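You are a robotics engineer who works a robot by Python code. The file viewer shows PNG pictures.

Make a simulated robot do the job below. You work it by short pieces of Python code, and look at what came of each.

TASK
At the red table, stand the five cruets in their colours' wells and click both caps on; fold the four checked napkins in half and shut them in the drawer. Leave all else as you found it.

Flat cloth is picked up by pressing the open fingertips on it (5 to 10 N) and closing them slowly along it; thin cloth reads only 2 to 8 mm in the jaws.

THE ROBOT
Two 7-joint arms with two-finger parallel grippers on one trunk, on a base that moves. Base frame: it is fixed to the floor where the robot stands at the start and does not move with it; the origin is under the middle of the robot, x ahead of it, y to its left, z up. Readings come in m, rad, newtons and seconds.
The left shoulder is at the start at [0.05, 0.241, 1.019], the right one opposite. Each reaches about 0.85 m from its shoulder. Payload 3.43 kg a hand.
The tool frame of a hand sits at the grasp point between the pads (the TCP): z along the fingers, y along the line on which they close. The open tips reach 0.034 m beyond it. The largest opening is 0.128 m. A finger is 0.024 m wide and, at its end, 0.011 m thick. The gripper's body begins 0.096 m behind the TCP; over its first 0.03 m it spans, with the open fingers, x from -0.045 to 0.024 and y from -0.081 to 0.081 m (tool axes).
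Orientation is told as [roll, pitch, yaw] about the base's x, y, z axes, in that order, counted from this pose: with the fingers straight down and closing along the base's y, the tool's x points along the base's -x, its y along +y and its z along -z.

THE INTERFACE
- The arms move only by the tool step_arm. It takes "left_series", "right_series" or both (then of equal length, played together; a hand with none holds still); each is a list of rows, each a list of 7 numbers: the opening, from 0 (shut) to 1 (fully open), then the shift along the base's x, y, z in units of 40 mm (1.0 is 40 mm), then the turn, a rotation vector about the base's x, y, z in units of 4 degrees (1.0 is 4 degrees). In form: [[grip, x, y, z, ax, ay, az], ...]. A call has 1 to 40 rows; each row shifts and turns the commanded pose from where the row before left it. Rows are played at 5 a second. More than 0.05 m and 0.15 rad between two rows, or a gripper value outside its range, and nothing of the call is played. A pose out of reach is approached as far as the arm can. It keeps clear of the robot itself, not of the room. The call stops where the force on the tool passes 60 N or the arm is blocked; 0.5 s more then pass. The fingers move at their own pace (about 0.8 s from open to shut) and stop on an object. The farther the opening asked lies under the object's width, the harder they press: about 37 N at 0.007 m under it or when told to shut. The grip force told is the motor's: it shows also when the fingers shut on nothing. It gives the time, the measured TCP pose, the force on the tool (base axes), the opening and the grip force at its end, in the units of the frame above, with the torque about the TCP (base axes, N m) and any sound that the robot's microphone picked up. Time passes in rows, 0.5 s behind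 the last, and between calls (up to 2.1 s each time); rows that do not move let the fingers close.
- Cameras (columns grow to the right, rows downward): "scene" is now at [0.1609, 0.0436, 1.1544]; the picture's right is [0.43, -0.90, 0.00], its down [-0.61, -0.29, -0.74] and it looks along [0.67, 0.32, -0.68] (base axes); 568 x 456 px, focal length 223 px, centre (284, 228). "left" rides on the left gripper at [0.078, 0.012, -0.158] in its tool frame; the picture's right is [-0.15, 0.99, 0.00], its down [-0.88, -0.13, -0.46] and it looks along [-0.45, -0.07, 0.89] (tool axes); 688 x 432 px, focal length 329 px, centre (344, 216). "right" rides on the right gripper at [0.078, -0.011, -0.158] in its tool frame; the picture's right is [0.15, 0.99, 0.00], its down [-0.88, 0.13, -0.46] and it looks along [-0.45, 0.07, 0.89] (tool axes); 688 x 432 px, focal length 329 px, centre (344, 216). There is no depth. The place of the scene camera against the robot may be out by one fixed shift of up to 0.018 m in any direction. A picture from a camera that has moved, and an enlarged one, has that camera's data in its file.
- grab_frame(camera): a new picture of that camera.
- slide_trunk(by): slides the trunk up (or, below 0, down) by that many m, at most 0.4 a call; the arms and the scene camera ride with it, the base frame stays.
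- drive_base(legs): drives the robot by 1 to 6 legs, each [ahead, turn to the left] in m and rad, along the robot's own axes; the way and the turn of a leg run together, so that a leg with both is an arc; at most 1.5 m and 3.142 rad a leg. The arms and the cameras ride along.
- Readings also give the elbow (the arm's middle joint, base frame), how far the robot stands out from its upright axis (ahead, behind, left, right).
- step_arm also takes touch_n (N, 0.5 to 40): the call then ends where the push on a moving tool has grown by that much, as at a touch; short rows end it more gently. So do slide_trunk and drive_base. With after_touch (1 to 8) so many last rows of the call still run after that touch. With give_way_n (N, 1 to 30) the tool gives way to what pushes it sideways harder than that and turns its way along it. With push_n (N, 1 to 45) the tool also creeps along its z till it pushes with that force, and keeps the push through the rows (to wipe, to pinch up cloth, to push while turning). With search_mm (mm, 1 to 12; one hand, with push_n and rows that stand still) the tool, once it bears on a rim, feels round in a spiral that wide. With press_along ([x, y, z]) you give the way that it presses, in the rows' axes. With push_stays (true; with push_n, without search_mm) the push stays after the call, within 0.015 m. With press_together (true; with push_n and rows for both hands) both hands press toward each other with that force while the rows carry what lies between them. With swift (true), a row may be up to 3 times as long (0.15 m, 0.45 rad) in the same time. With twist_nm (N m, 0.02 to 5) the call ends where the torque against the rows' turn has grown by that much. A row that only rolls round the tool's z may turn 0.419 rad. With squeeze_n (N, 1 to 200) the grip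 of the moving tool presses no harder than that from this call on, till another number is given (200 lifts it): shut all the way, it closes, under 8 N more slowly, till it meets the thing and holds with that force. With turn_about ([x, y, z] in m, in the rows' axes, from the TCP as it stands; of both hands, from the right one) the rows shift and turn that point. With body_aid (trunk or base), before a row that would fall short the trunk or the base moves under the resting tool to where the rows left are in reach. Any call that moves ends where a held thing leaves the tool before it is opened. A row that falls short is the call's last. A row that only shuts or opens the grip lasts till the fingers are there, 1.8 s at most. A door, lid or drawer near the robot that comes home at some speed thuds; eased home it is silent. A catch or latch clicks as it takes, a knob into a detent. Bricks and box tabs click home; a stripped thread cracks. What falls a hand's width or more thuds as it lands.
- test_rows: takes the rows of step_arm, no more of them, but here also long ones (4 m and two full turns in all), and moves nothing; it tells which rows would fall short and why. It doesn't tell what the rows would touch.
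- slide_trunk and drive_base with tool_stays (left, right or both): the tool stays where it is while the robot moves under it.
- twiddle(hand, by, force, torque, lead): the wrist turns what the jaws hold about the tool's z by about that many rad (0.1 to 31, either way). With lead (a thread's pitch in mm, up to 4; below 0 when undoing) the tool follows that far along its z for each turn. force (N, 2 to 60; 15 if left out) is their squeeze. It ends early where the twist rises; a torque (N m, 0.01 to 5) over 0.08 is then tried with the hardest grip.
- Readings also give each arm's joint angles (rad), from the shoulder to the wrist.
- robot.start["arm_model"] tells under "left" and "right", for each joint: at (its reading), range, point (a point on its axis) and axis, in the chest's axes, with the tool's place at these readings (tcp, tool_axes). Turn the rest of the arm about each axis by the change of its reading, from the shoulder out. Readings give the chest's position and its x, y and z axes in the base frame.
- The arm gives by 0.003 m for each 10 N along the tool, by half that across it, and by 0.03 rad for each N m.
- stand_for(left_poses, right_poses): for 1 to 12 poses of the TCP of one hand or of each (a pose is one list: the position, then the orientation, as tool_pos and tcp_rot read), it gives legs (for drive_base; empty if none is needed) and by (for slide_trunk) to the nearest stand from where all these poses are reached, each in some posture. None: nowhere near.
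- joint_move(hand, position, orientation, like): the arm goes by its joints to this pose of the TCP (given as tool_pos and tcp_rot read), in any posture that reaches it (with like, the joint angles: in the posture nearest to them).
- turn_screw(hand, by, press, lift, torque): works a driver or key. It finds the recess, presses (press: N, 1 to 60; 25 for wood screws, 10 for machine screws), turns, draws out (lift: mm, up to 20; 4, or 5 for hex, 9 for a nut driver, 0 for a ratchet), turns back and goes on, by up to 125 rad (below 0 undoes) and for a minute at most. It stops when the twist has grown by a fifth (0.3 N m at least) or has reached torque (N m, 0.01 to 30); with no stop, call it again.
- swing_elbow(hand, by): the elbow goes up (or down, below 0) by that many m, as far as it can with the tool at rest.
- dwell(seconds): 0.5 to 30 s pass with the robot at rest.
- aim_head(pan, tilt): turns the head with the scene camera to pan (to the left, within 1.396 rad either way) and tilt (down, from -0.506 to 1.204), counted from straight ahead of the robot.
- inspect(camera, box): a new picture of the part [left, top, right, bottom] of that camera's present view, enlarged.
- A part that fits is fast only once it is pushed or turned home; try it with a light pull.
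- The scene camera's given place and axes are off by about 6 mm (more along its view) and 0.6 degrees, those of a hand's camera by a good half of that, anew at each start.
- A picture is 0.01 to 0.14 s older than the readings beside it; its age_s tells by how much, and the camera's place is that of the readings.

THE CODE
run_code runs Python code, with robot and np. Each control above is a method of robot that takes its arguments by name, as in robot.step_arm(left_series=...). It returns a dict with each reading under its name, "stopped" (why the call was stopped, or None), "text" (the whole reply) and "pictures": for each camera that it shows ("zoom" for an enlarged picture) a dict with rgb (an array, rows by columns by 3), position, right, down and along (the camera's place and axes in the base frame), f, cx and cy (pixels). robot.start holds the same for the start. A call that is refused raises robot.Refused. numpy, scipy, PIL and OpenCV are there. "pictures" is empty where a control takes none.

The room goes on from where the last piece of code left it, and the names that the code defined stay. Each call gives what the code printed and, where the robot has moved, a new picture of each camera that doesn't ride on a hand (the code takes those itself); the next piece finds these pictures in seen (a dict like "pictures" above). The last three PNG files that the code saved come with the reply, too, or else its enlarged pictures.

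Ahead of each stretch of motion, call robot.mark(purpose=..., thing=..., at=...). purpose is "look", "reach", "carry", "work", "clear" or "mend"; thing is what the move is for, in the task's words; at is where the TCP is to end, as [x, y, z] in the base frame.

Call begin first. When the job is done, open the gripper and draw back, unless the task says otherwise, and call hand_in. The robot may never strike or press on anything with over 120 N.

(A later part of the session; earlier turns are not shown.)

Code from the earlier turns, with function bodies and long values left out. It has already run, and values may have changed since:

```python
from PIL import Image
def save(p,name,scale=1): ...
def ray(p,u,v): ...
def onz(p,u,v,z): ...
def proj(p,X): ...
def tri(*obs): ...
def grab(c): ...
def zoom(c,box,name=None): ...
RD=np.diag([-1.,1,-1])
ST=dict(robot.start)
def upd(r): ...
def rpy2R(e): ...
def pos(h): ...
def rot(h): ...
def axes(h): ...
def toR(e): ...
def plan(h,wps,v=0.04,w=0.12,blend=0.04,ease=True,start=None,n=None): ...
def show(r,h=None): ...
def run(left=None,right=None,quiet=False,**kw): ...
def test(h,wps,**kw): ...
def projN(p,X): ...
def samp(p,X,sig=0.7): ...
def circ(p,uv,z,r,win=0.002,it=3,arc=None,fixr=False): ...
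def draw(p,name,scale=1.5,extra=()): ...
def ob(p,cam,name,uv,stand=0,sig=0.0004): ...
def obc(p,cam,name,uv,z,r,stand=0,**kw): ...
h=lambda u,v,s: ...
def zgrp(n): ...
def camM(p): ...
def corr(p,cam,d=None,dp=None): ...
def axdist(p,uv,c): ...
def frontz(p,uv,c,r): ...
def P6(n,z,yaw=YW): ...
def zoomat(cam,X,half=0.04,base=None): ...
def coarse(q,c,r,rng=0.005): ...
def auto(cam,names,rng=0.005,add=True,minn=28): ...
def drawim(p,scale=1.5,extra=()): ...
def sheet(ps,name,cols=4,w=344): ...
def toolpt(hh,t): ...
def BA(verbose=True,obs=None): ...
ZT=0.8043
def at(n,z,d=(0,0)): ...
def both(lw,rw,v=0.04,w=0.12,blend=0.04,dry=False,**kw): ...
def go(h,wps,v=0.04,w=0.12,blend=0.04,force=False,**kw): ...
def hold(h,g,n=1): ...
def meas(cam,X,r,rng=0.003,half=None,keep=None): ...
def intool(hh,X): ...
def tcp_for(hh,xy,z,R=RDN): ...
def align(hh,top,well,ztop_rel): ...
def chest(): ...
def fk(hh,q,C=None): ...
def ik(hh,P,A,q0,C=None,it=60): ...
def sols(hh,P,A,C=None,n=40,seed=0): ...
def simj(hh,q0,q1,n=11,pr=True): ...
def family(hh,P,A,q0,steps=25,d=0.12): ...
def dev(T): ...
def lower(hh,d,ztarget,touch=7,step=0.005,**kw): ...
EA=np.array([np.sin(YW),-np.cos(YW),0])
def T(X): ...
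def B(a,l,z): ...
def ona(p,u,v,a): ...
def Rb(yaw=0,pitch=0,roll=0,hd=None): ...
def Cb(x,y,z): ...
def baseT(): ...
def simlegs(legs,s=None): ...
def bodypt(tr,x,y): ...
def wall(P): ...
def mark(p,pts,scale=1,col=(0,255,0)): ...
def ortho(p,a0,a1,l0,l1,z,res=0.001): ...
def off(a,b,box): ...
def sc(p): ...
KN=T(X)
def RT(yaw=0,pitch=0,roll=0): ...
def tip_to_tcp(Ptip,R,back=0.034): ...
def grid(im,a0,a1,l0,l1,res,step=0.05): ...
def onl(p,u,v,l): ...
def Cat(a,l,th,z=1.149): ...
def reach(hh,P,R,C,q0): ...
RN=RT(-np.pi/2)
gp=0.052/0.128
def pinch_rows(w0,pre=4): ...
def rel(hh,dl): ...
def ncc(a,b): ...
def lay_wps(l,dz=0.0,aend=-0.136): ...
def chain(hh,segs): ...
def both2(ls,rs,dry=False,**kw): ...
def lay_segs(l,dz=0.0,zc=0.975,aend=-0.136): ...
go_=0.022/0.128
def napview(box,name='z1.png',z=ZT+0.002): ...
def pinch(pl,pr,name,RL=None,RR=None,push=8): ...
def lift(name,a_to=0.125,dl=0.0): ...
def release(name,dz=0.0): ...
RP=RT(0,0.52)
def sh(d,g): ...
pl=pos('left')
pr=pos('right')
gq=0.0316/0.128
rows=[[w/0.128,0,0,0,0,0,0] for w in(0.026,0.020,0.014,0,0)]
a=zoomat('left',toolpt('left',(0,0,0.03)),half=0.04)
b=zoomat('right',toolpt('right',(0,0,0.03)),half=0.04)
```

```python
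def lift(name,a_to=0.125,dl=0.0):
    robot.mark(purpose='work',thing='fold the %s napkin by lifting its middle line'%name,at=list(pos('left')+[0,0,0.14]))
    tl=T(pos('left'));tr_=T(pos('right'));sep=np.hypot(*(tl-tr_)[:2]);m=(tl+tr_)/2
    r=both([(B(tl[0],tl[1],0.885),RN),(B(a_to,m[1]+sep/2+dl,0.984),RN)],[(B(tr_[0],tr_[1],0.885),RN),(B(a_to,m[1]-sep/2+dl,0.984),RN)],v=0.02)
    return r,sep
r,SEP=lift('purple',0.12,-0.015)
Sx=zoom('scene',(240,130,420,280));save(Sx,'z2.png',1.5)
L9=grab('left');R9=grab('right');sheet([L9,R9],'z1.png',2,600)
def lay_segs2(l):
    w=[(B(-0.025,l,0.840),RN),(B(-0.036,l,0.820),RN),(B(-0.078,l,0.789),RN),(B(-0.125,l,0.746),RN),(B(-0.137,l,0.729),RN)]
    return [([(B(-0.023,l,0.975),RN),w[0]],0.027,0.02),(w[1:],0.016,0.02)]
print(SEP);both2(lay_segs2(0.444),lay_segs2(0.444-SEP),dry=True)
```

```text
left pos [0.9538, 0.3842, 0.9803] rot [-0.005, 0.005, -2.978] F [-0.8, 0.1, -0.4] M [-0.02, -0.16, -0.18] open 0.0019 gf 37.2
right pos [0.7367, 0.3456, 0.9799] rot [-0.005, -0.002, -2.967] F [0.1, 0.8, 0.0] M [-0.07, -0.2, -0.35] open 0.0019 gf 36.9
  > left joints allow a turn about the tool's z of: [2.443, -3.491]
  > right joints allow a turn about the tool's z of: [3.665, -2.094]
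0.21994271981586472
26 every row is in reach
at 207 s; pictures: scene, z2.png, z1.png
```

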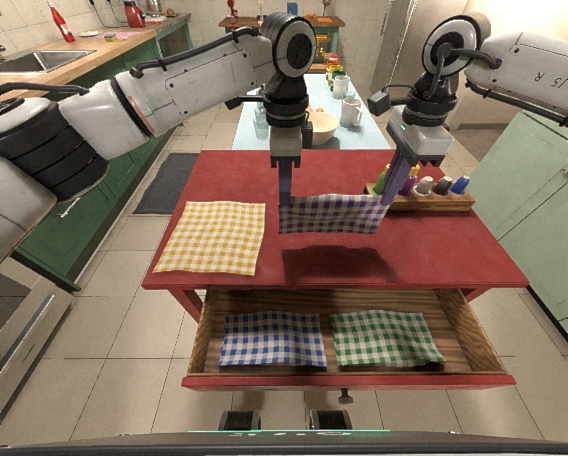

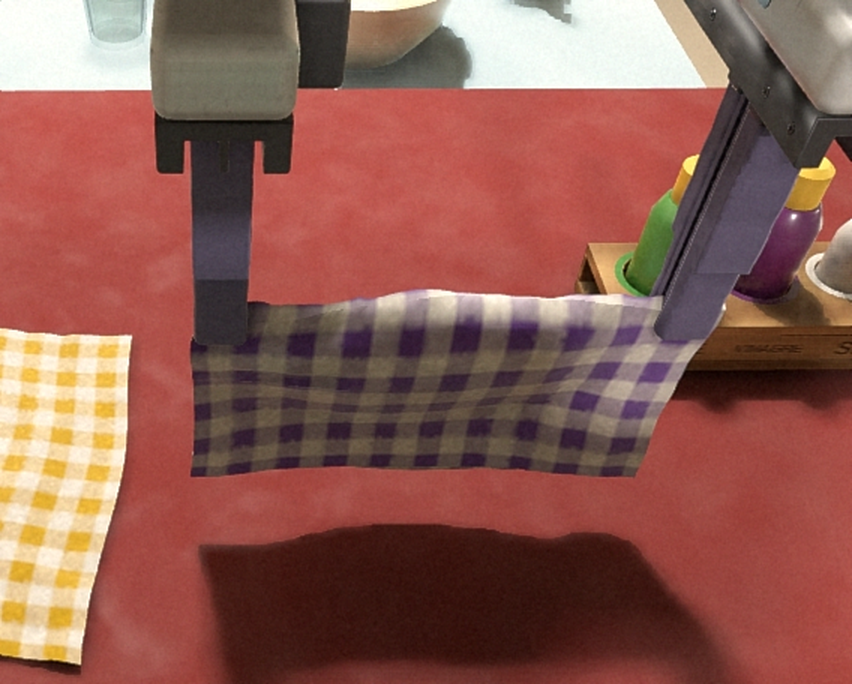

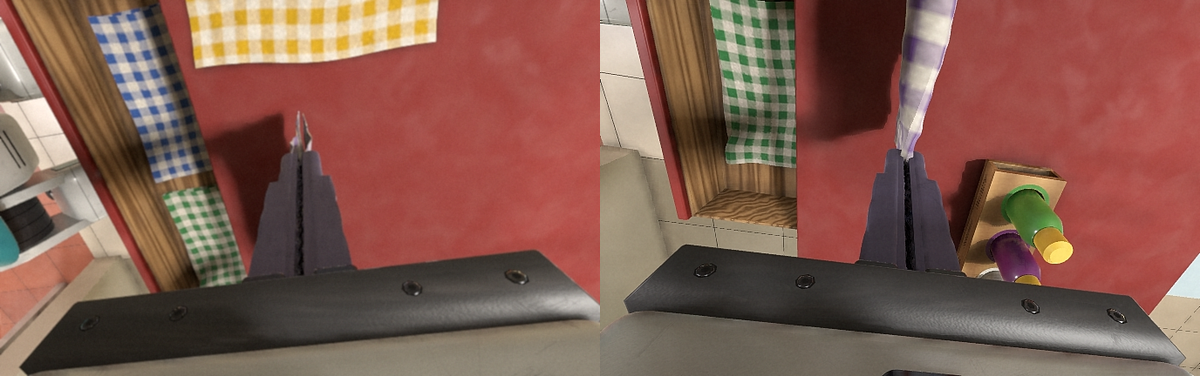

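```python
lL=0.444;SEP=0.221
robot.mark(purpose='carry',thing='folded purple napkin into the drawer',at=list(B(-0.137,lL,0.729)))
r=both2(lay_segs2(lL),lay_segs2(lL-SEP))
L9=grab('left');R9=grab('right');sheet([L9,R9],'z1.png',2,688)
save(zoom('scene',(290,270,500,400)),'z2.png',1.5)
```

```text
left pos [0.7812, 0.6146, 0.7279] rot [-0.003, -0.002, -2.967] F [-0.8, -0.9, -0.2] M [-0.01, -0.21, 0.07] open 0.0019 gf 36.6
right pos [0.5637, 0.5765, 0.7287] rot [-0.002, -0.002, -2.978] F [-1.5, -1.3, 0.8] M [0.27, -0.41, -0.1] open 0.0019 gf 36.6
  > left joints allow a turn about the tool's z of: [3.316, -3.142]
  > right joints allow a turn about the tool's z of: [3.665, -2.269]
at 213 s; pictures: scene, z1.png, z2.png
```

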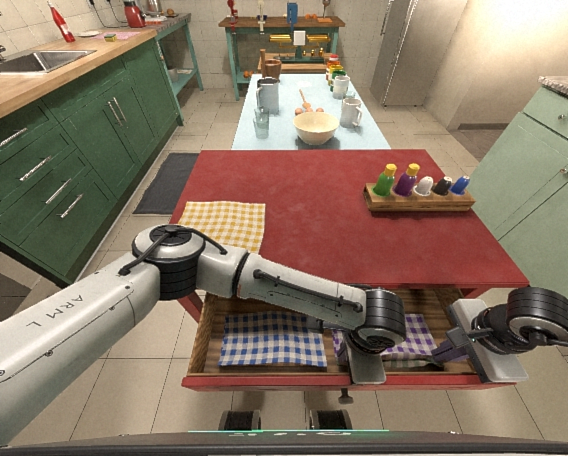

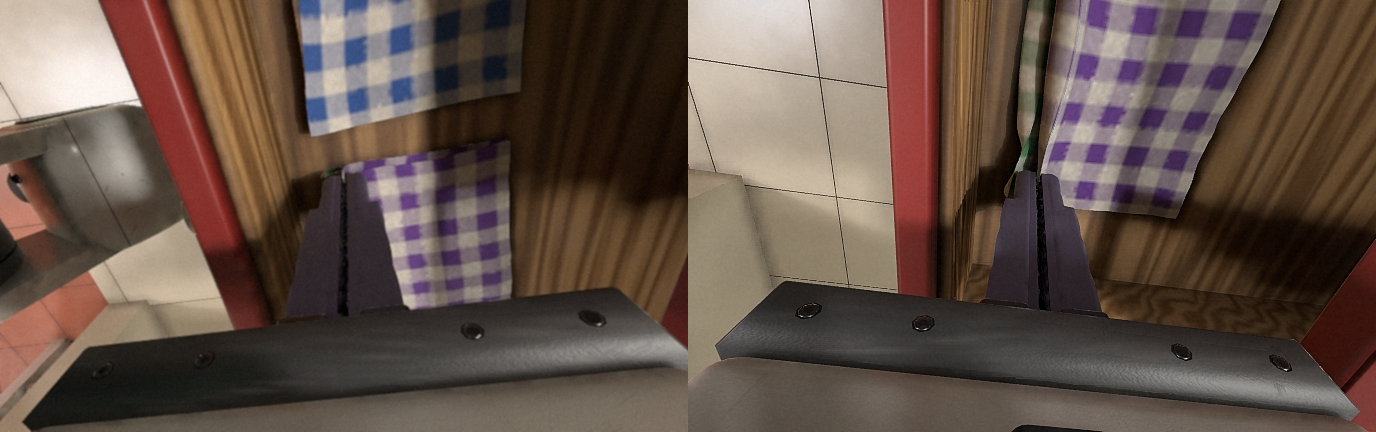

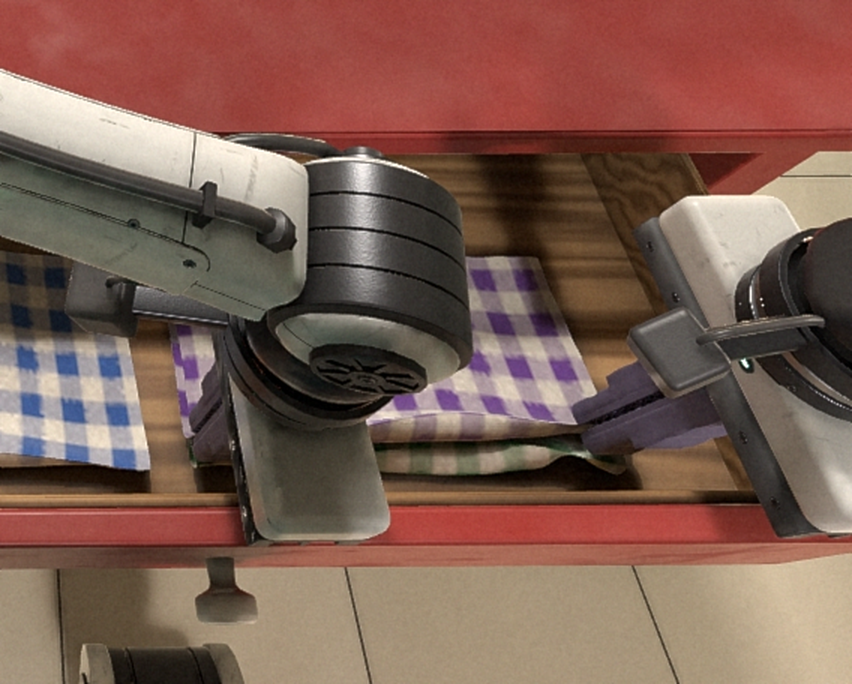

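```python
r=release('purple',0.005)
L9=grab('left');R9=grab('right');sheet([L9,R9],'z3.png',2,600)
robot.mark(purpose='reach',thing='yellow napkin, both ends of its middle line',at=list(B(0.147,0.868,0.836)))
r=both([(B(-0.085,0.50,0.90),RN,gp),(B(0.147,0.868,0.915),RN,gp)],[(B(-0.085,0.28,0.90),RN,gp),(B(0.143,0.652,0.915),RN,gp)],v=0.04,blend=0.05)
L10,R10=napview((-0.03,0.32,0.59,0.94))
Sg=zoom('scene',(310,290,470,385));box=(-0.2,0.03,0.14,0.52);Image.fromarray(grid(ortho(sc(Sg),*box,0.686,0.0005),*box,0.0005)).save('z2.png')
```

```text
left pos [0.785, 0.5928, 0.8056] rot [0.005, -0.002, -2.969] F [-0.3, 0.8, -0.7] M [-0.2, -0.05, -0.12] open 0.0221 gf 0.0
right pos [0.5673, 0.5556, 0.8058] rot [0.0, 0.0, -2.967] F [-0.4, -0.4, 0.4] M [-0.01, -0.18, -0.17] open 0.0221 gf 0.0
  > left joints allow a turn about the tool's z of: [3.142, -2.967]
  > right joints allow a turn about the tool's z of: [3.665, -2.269]
left pos [1.2481, 0.4078, 0.9148] rot [0.0, 0.0, -2.969] F [-0.4, 1.1, -0.4] M [-0.47, 0.02, -0.08] open 0.0517 gf 0.0
right pos [1.0338, 0.3749, 0.9149] rot [0.002, 0.004, -2.967] F [0.0, 0.5, -0.8] M [0.03, -0.16, -0.03] open 0.052 gf 0.1
  > left joints allow a turn about the tool's z of: [1.92, -4.014]
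  > right joints allow a turn about the tool's z of: [3.665, -2.269]
at 219 s; pictures: scene, z3.png, z1.png, z2.png
```

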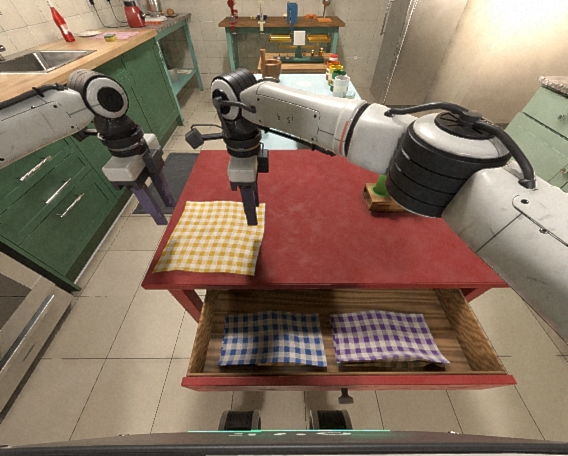

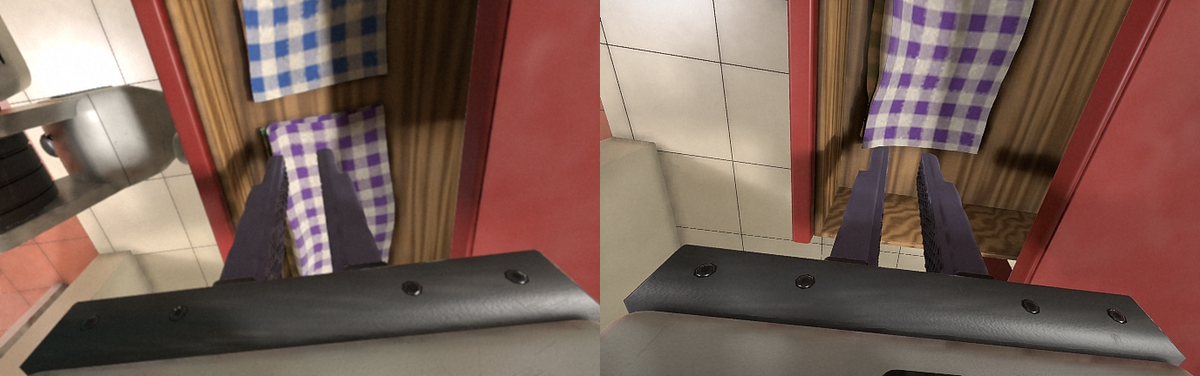

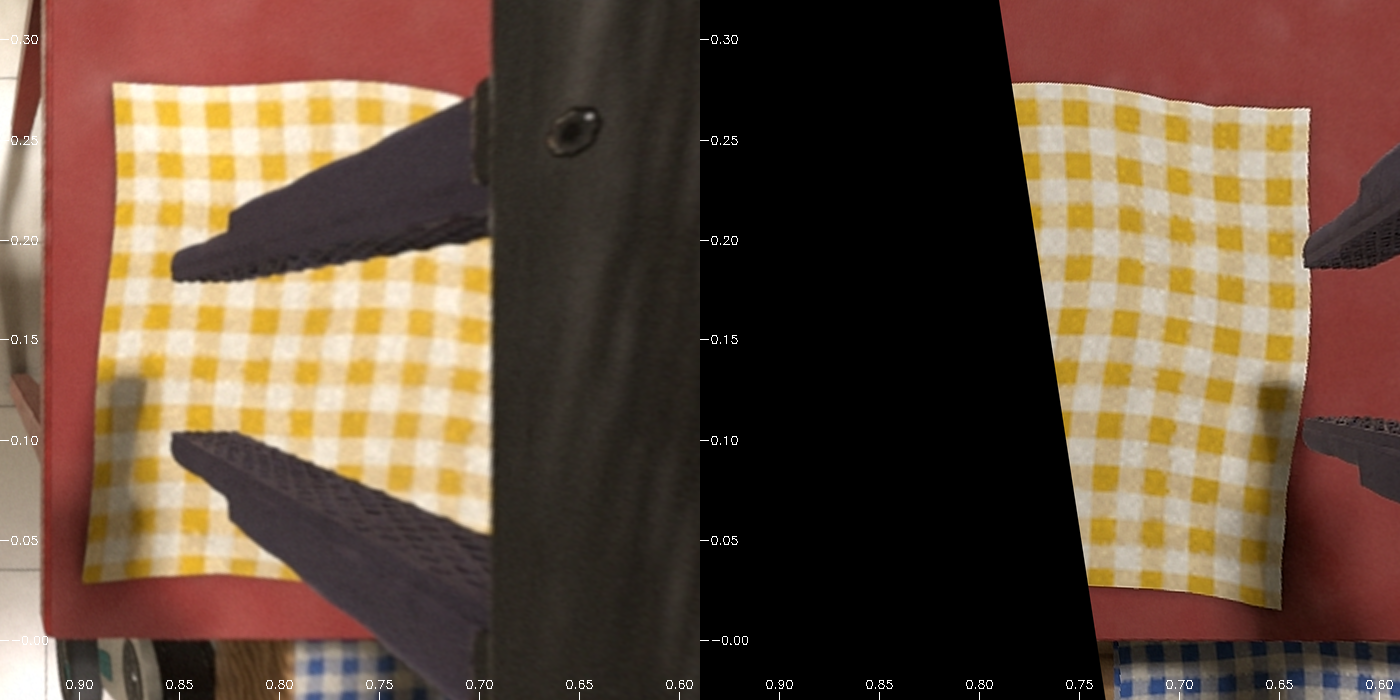

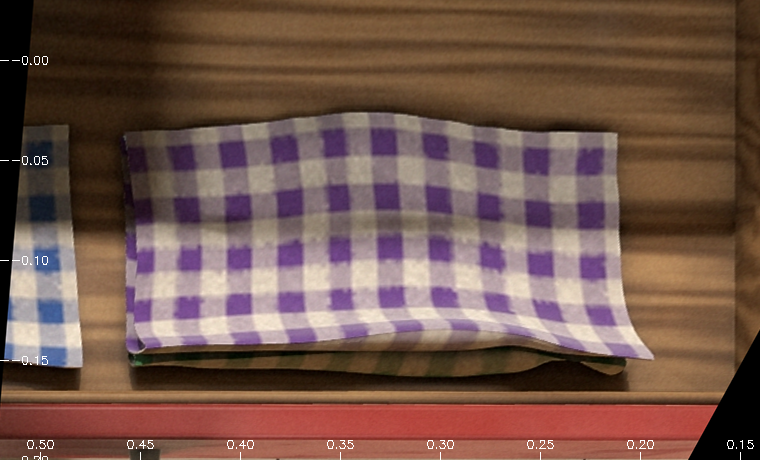

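```python
RY=RT(-np.pi/2-0.052)
r=pinch((0.1527,0.874),(0.1413,0.653),'yellow',RY,RY)
save(zoom('scene',(130,170,300,300)),'z2.png',1.5)
```

```text
left pos [1.2541, 0.4028, 0.8355] rot [0.002, 0.002, -3.021] F [1.8, 1.9, 8.5] M [-0.22, 0.09, 0.07] open 0.0517 gf 0.1
right pos [1.0346, 0.3756, 0.8348] rot [0.002, -0.002, -3.021] F [-0.1, -0.4, 8.2] M [0.0, -0.23, -0.04] open 0.0519 gf 0.1
  > left joints allow a turn about the tool's z of: [1.92, -4.014]
  > right joints allow a turn about the tool's z of: [3.491, -2.269]
left pos [1.2535, 0.4031, 0.8355] rot [0.004, 0.002, -3.021] F [0.9, 1.4, 8.9] M [-0.1, -0.16, 0.0] open 0.0019 gf 36.4
right pos [1.0348, 0.3767, 0.8348] rot [0.0, 0.0, -3.021] F [-1.6, 2.2, 7.5] M [0.0, -0.18, -0.1] open 0.0019 gf 37.4
  > left joints allow a turn about the tool's z of: [1.92, -4.014]
  > right joints allow a turn about the tool's z of: [3.491, -2.269]
at 225 s; pictures: scene, z1.png, z2.png
```

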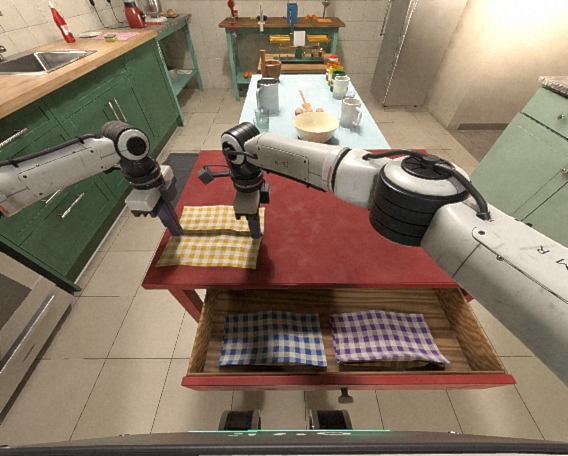

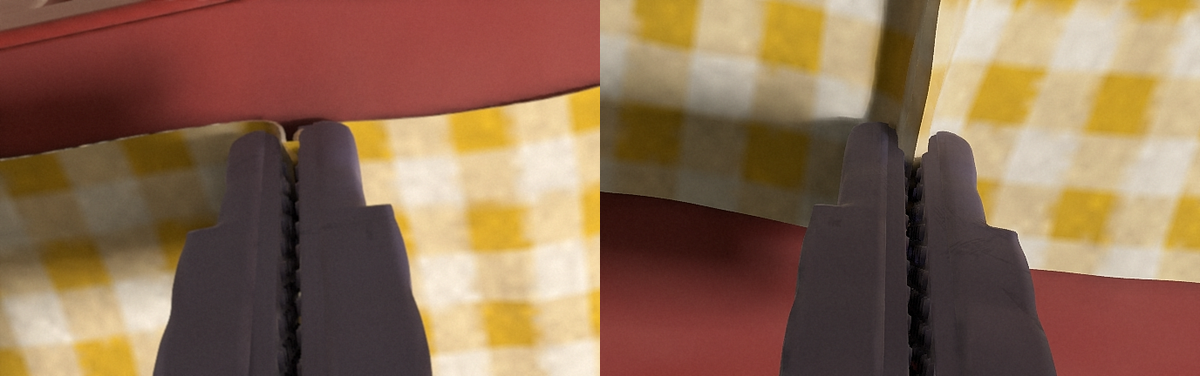

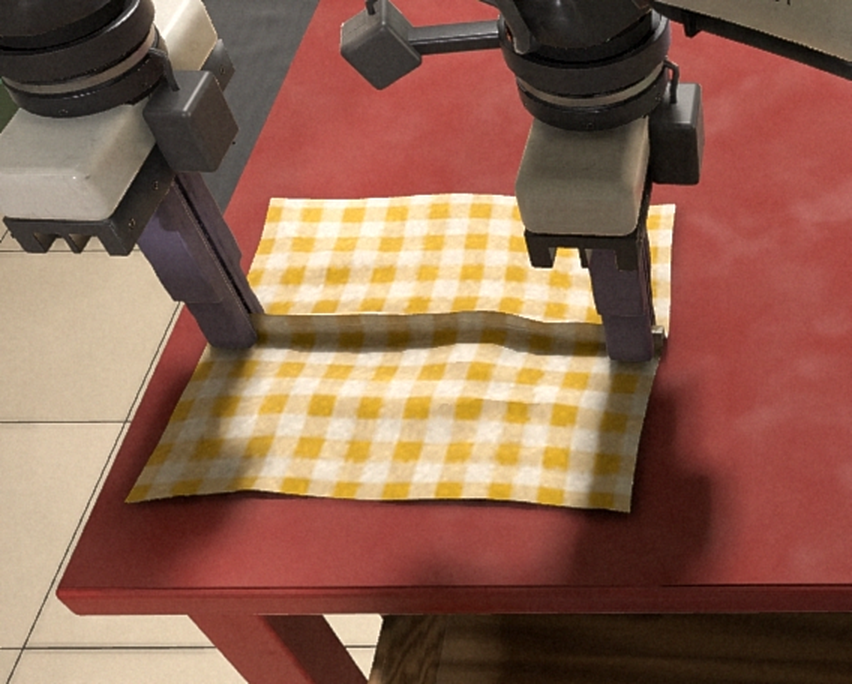

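```python
r,SEP=lift('yellow',0.115,-0.02)
Sx=zoom('scene',(110,130,310,290));save(Sx,'z2.png',1.3)
print(SEP)
if ST['left_opening']>0.001 and ST['right_opening']>0.001:
    lL=0.719;SEP+=0.0005
    robot.mark(purpose='carry',thing='folded yellow napkin into the drawer',at=list(B(-0.137,lL,0.729)))
    r=both2(lay_segs2(lL),lay_segs2(lL-SEP))
    L9=grab('left');R9=grab('right');sheet([L9,R9],'z1.png',2,688)
```

```text
left pos [1.2283, 0.436, 0.9791] rot [-0.009, -0.002, -2.974] F [0.5, -0.7, 0.8] M [0.16, 0.14, -0.1] open 0.0019 gf 36.9
right pos [1.0105, 0.3978, 0.9805] rot [0.002, 0.002, -2.974] F [0.3, -0.5, -0.4] M [0.28, -0.16, 0.0] open 0.0019 gf 37.5
  > left joints allow a turn about the tool's z of: [2.094, -3.84]
  > right joints allow a turn about the tool's z of: [3.491, -2.443]
0.22028765285417162
left pos [1.0522, 0.6619, 0.7291] rot [0.002, 0.003, -2.964] F [-1.0, 0.3, 0.6] M [-0.19, -0.28, 0.07] open 0.0019 gf 36.8
right pos [0.835, 0.6242, 0.7288] rot [0.0, -0.005, -2.965] F [-0.5, 0.3, 0.9] M [0.1, -0.42, -0.05] open 0.0019 gf 37.1
  > left joints allow a turn about the tool's z of: [3.491, -3.665]
  > right joints allow a turn about the tool's z of: [3.491, -3.665]
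at 234 s; pictures: scene, z2.png, z1.png
```

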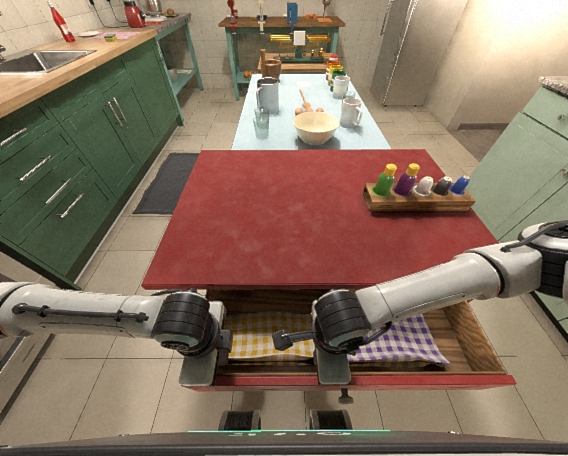

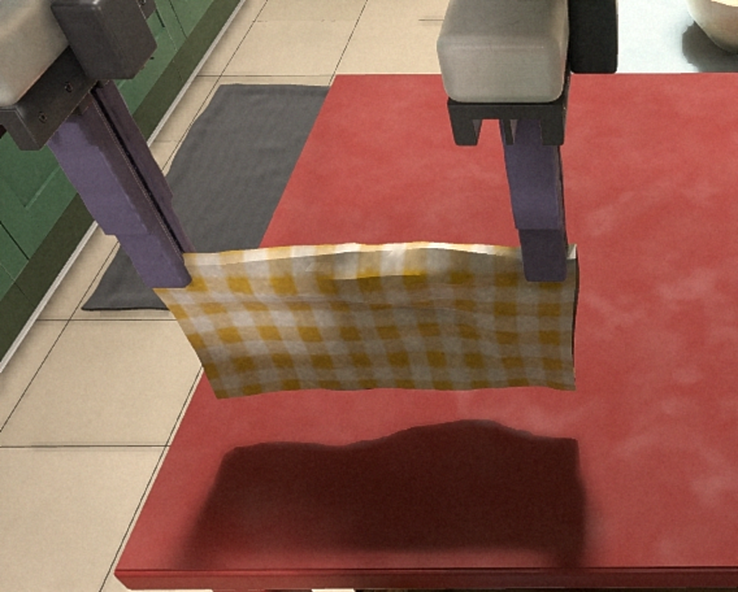

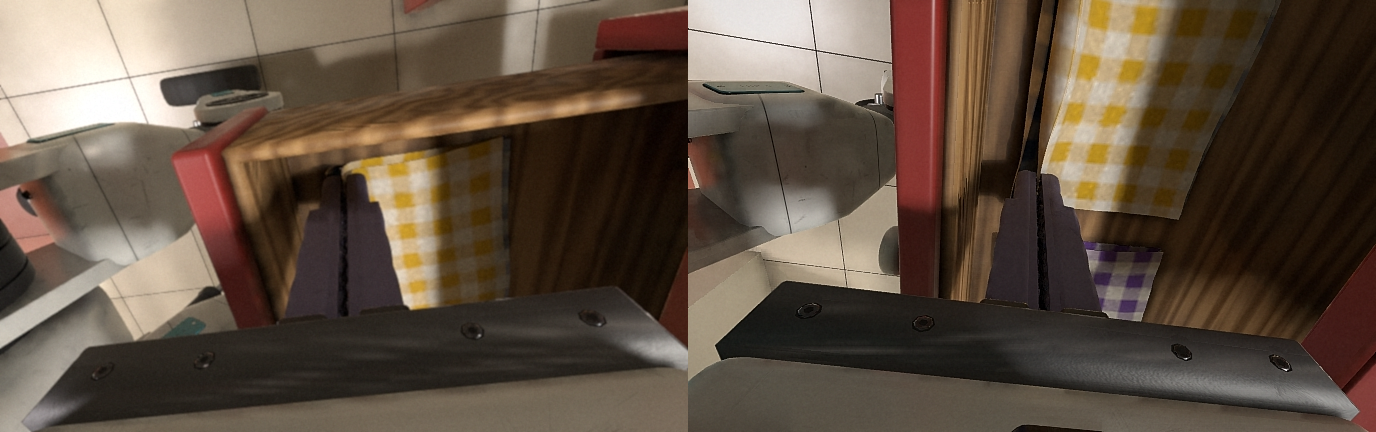

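```python
robot.mark(purpose='clear',thing='folded yellow napkin in the drawer',at=list(B(-0.10,0.80,0.92)))
r=run(hold('left',go_),hold('right',go_),quiet=True)
tl=T(pos('left'));tr_=T(pos('right'))
r=both([(B(tl[0],tl[1],0.76),RN,go_),(B(-0.12,tl[1],0.85),RN,go_),(B(-0.06,0.84,0.93),RN,go_)],[(B(tr_[0],tr_[1],0.76),RN,go_),(B(-0.125,tr_[1],0.82),RN,go_),(B(-0.125,0.455,0.85),RN,go_)],v=0.027,blend=0.02)
L11=grab('left');R11=grab('right');sheet([L11,R11],'z1.png',2,688)
Sg=zoom('scene',(190,280,470,385));save(Sg,'z2.png',2)
```

```text
left pos [1.1841, 0.6059, 0.9303] rot [0.002, 0.0, -2.974] F [-0.4, 1.0, 0.5] M [-0.32, -0.07, -0.09] open 0.0221 gf 0.0
right pos [0.7942, 0.6047, 0.85] rot [0.002, 0.005, -2.974] F [-0.4, 0.0, -1.1] M [0.18, -0.18, -0.05] open 0.0221 gf 0.1
  > left joints allow a turn about the tool's z of: [2.443, -3.491]
  > right joints allow a turn about the tool's z of: [2.967, -3.142]
at 237 s; pictures: scene, z1.png, z2.png
```

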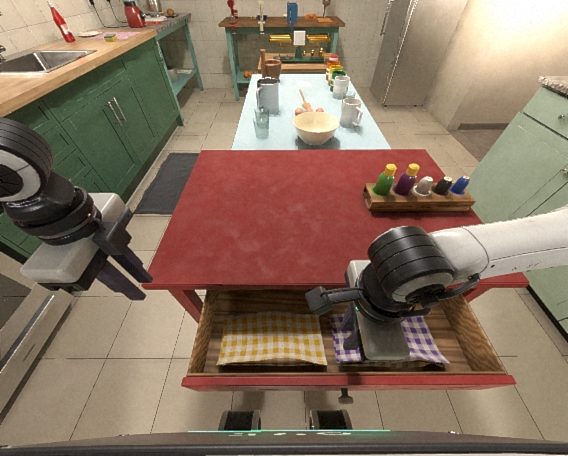

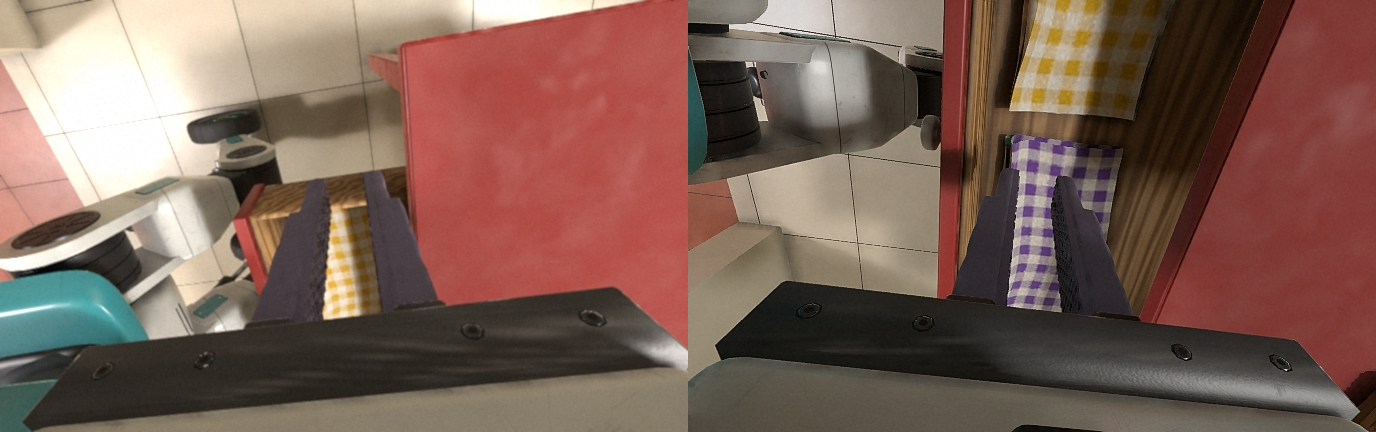

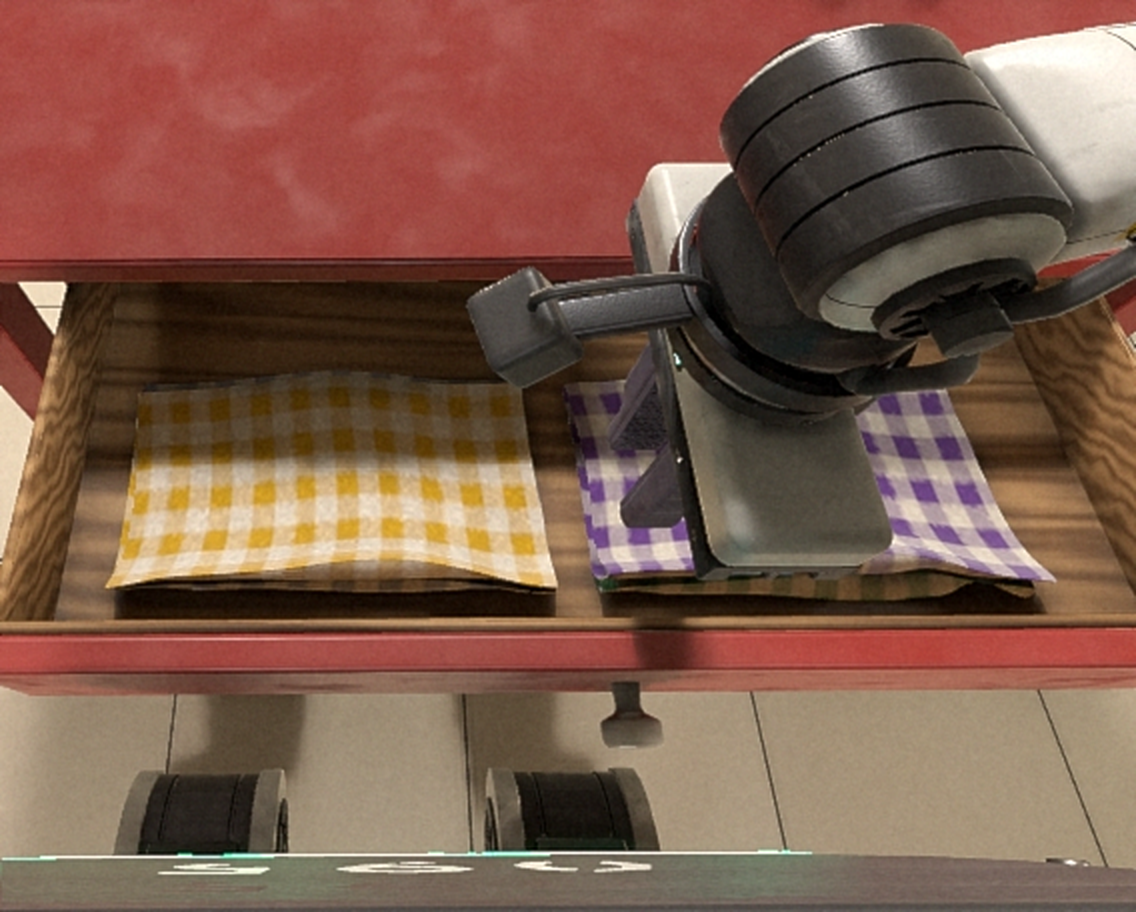

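```python
QG1=sc(Sg);R11z=zoom('right',(290,80,470,200));
robot.mark(purpose='reach',thing='drawer knob, to shut the drawer',at=list(B(-0.245,0.455,0.74)))
r=upd(robot.drive_base(legs=[[-0.12,0.0]]));show(r);print(baseT(),T(pos('right')))
Sg2=zoom('scene',(190,245,470,345));save(Sg2,'z2.png',2);QG2=sc(Sg2)
R12=grab('right');L12=grab('left');sheet([L12,R12],'z1.png',2,688);save(R11z,'z3.png')
```

```text
left pos [1.164, 0.7247, 0.9304] rot [0.004, 0.0, -2.972] F [-0.4, 0.6, 0.1] M [-0.15, -0.09, -0.14] open 0.0221 gf 0.1
right pos [0.7737, 0.7233, 0.8502] rot [0.002, 0.004, -2.974] F [-1.3, -0.8, -0.1] M [0.4, -0.41, -0.05] open 0.0221 gf 0.0
[-0.51864252  0.57601336 -0.00220367] [-0.24539454  0.45516288  0.8502    ]
at 239 s; pictures: scene, z2.png, z1.png, z3.png
```

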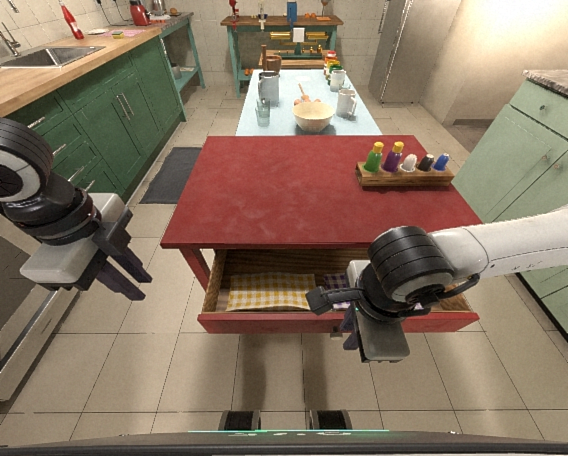

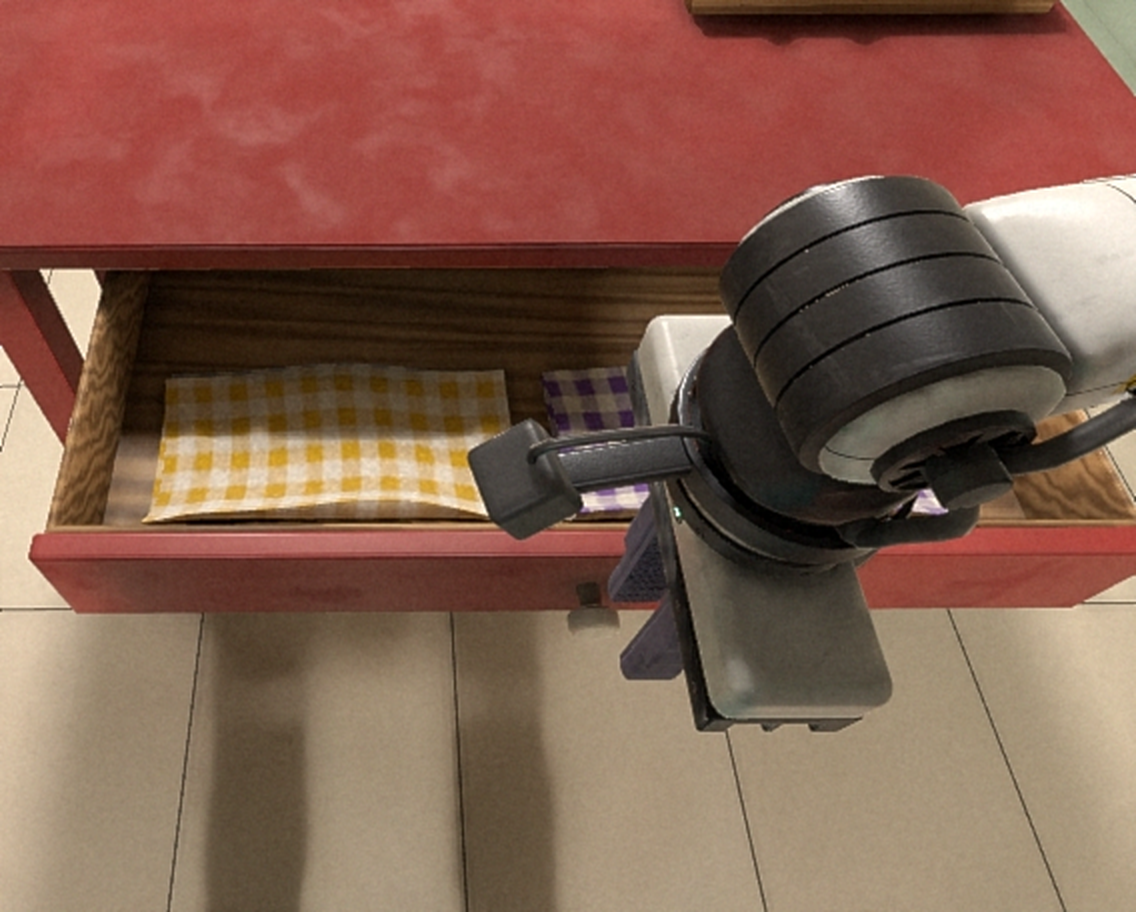

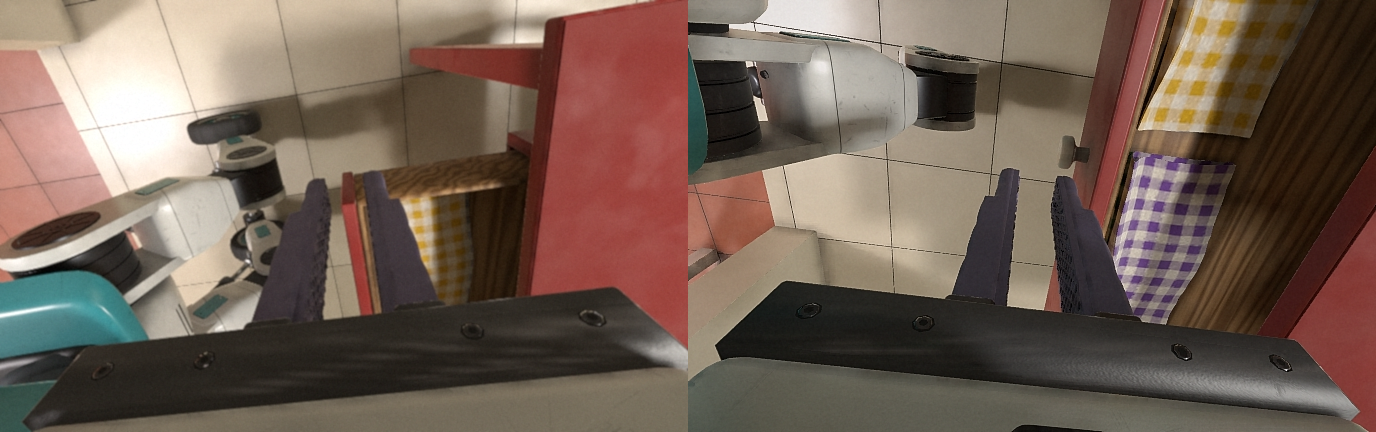

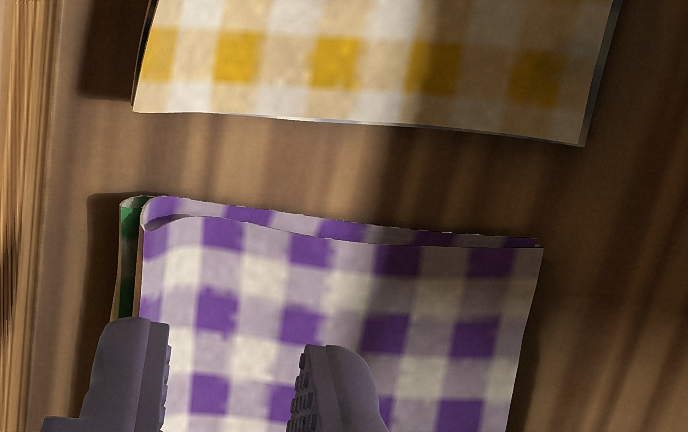

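```python
for a_,b_ in(((107,586),(143,521)),((375,563),(378,500)),((138,392),(166,379))):
    X,e=tri((QG1,*h(*a_,2)),(QG2,*h(*b_,2)));print(T(X).round(3),e)
QR12=corr(R12,'right')
print('knob face',T(onz(QR12,1062-688,152,0.72)).round(4),'front',T(onz(QR12,1088-688,155,0.72)).round(4),'table edge',T(onz(QR12,1330-688,240,ZT)).round(4))
RF=RT(-np.pi/2,0.15)
def tcp_tip(a,l,z,R): return B(a,l,z)-(R.as_matrix()@RD)[:,2]*0.034
wp=[(B(-0.246,0.455,0.80),RN,0.0),(tcp_tip(-0.243,0.455,0.709,RN),RN,0.0),(tcp_tip(-0.04,0.455,0.709,RF),RF,0.0),(tcp_tip(-0.02,0.455,0.709,RF),RF,0.0)]
test('right',wp,v=0.02,blend=0.0)
```

```text
[-0.151  0.73   0.704] [0.0001, 0.0001]
[-0.143  0.58   0.715] [0.001, 0.001]
[-0.038  0.736  0.683] [0.0001, 0.0001]
knob face [-0.2202  0.4563  0.72  ] front [-0.1964  0.4569  0.72  ] table edge [-0.0253  0.4427  0.8043]
every row is in reach
at 239 s; pictures: scene
```

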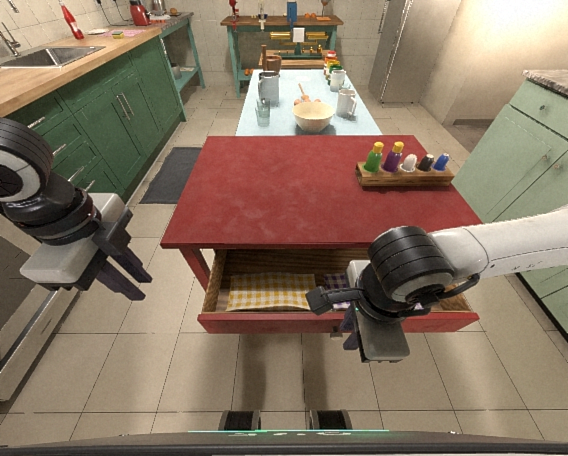

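```python
r=go('right',[(B(-0.247,0.456,0.79),RN,0.0),(tcp_tip(-0.245,0.456,0.709,RN),RN,0.0)],v=0.03,blend=0.0)
robot.mark(purpose='work',thing='push the drawer shut',at=list(tcp_tip(-0.027,0.456,0.709,RF)))
r=go('right',[(tcp_tip(-0.042,0.456,0.709,RF),RF,0.0)],v=0.016)
print(T(toolpt('right',(0,0,0.034))))
rows=[sh(EA*0.003,0.0) for _ in range(9)]
r=run(right=rows,touch_n=14);print(T(toolpt('right',(0,0,0.034))))
R13=grab('right');save(R13,'z1.png',1.5)
```

```text
right pos [0.7751, 0.7234, 0.7425] rot [0.0, 0.004, -2.972] F [-0.6, -0.6, 0.1] M [0.19, -0.2, -0.09] open 0.0 gf 28.7
  > right joints allow a turn about the tool's z of: [3.491, -3.491]
right pos [0.8071, 0.534, 0.7413] rot [0.129, -0.002, -2.965] F [-0.1, 8.9, -1.1] M [0.57, -0.12, -0.17] open 0.0 gf 28.6
  > right joints allow a turn about the tool's z of: [4.014, -2.793]
[-0.04879714  0.4556234   0.70758257]
right pos [0.8107, 0.5145, 0.7413] rot [0.105, -0.003, -2.967] F [-2.5, 3.7, 2.5] M [-0.01, -0.22, -0.18] open 0.0 gf 28.8
STOPPED: stopped in row 9 (right hand): the force on the tool changed by as much as was asked; the commanded pose now lies on the row's line, as far along as the tool got
  > right joints allow a turn about the tool's z of: [4.014, -2.618]
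  > heard: thud
  > stopped in row 9 (right hand): the force on the tool changed by as much as was asked; the commanded pose now lies on the row's line, as far along as the tool got
[-0.02977914  0.45578794  0.70748741]
at 246 s; pictures: scene, z1.png
```

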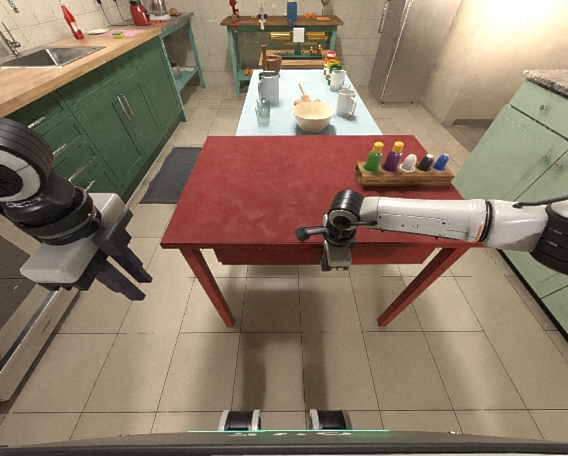

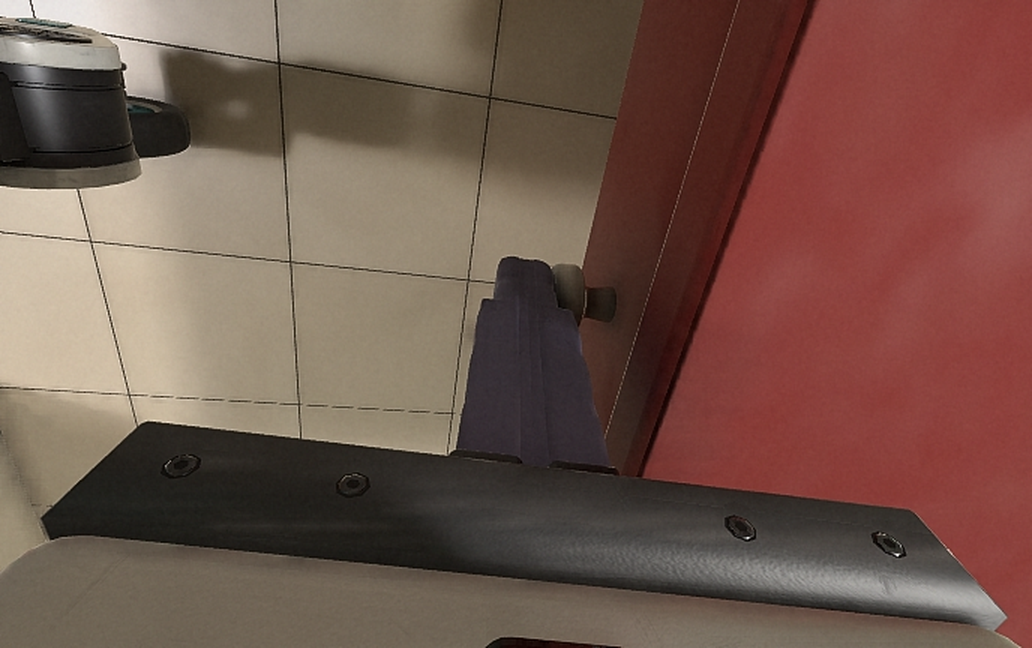

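```python
robot.mark(purpose='clear',thing='shut drawer',at=list(B(-0.13,0.31,0.92)))
t=T(pos('right'))
r=both([(pos('left'),RN,1.0)],[(B(t[0]-0.04,t[1],t[2]+0.005),RF,0.0),(B(-0.11,0.42,0.86),RN,0.5),(B(-0.13,0.27,0.92),RN,1.0)],v=0.035,blend=0.02)
Zd2=zoom('scene',(150,125,490,290));save(Zd2,'z1.png',2)
Zk4=zoom('scene',(295,235,355,280));QK4=sc(Zk4)
Zr3=zoom('scene',(345,130,465,200));save(Zr3,'z2.png',1.6)
R14=grab('right');sheet([mark(QK4,[B(*KN),B(0.009,KN[1],KN[2]),B(0,KN[1],ZT)]),mark(corr(R14,'right'),[B(*KN),B(0.009,KN[1],KN[2]),B(0,KN[1],ZT)])],'z3.png',2,688)
```

```text
left pos [1.1638, 0.7252, 0.9302] rot [0.002, -0.003, -2.974] F [-1.1, -0.7, 2.6] M [0.12, -0.27, -0.06] open 0.1279 gf 0.1
right pos [0.611, 0.5772, 0.9199] rot [0.005, 0.005, -2.965] F [0.7, 0.1, -0.6] M [0.21, -0.07, -0.29] open 0.1279 gf 0.1
  > left joints allow a turn about the tool's z of: [2.443, -3.316]
  > right joints allow a turn about the tool's z of: [3.665, -2.269]
at 249 s; pictures: scene, z1.png, z2.png, z3.png
```

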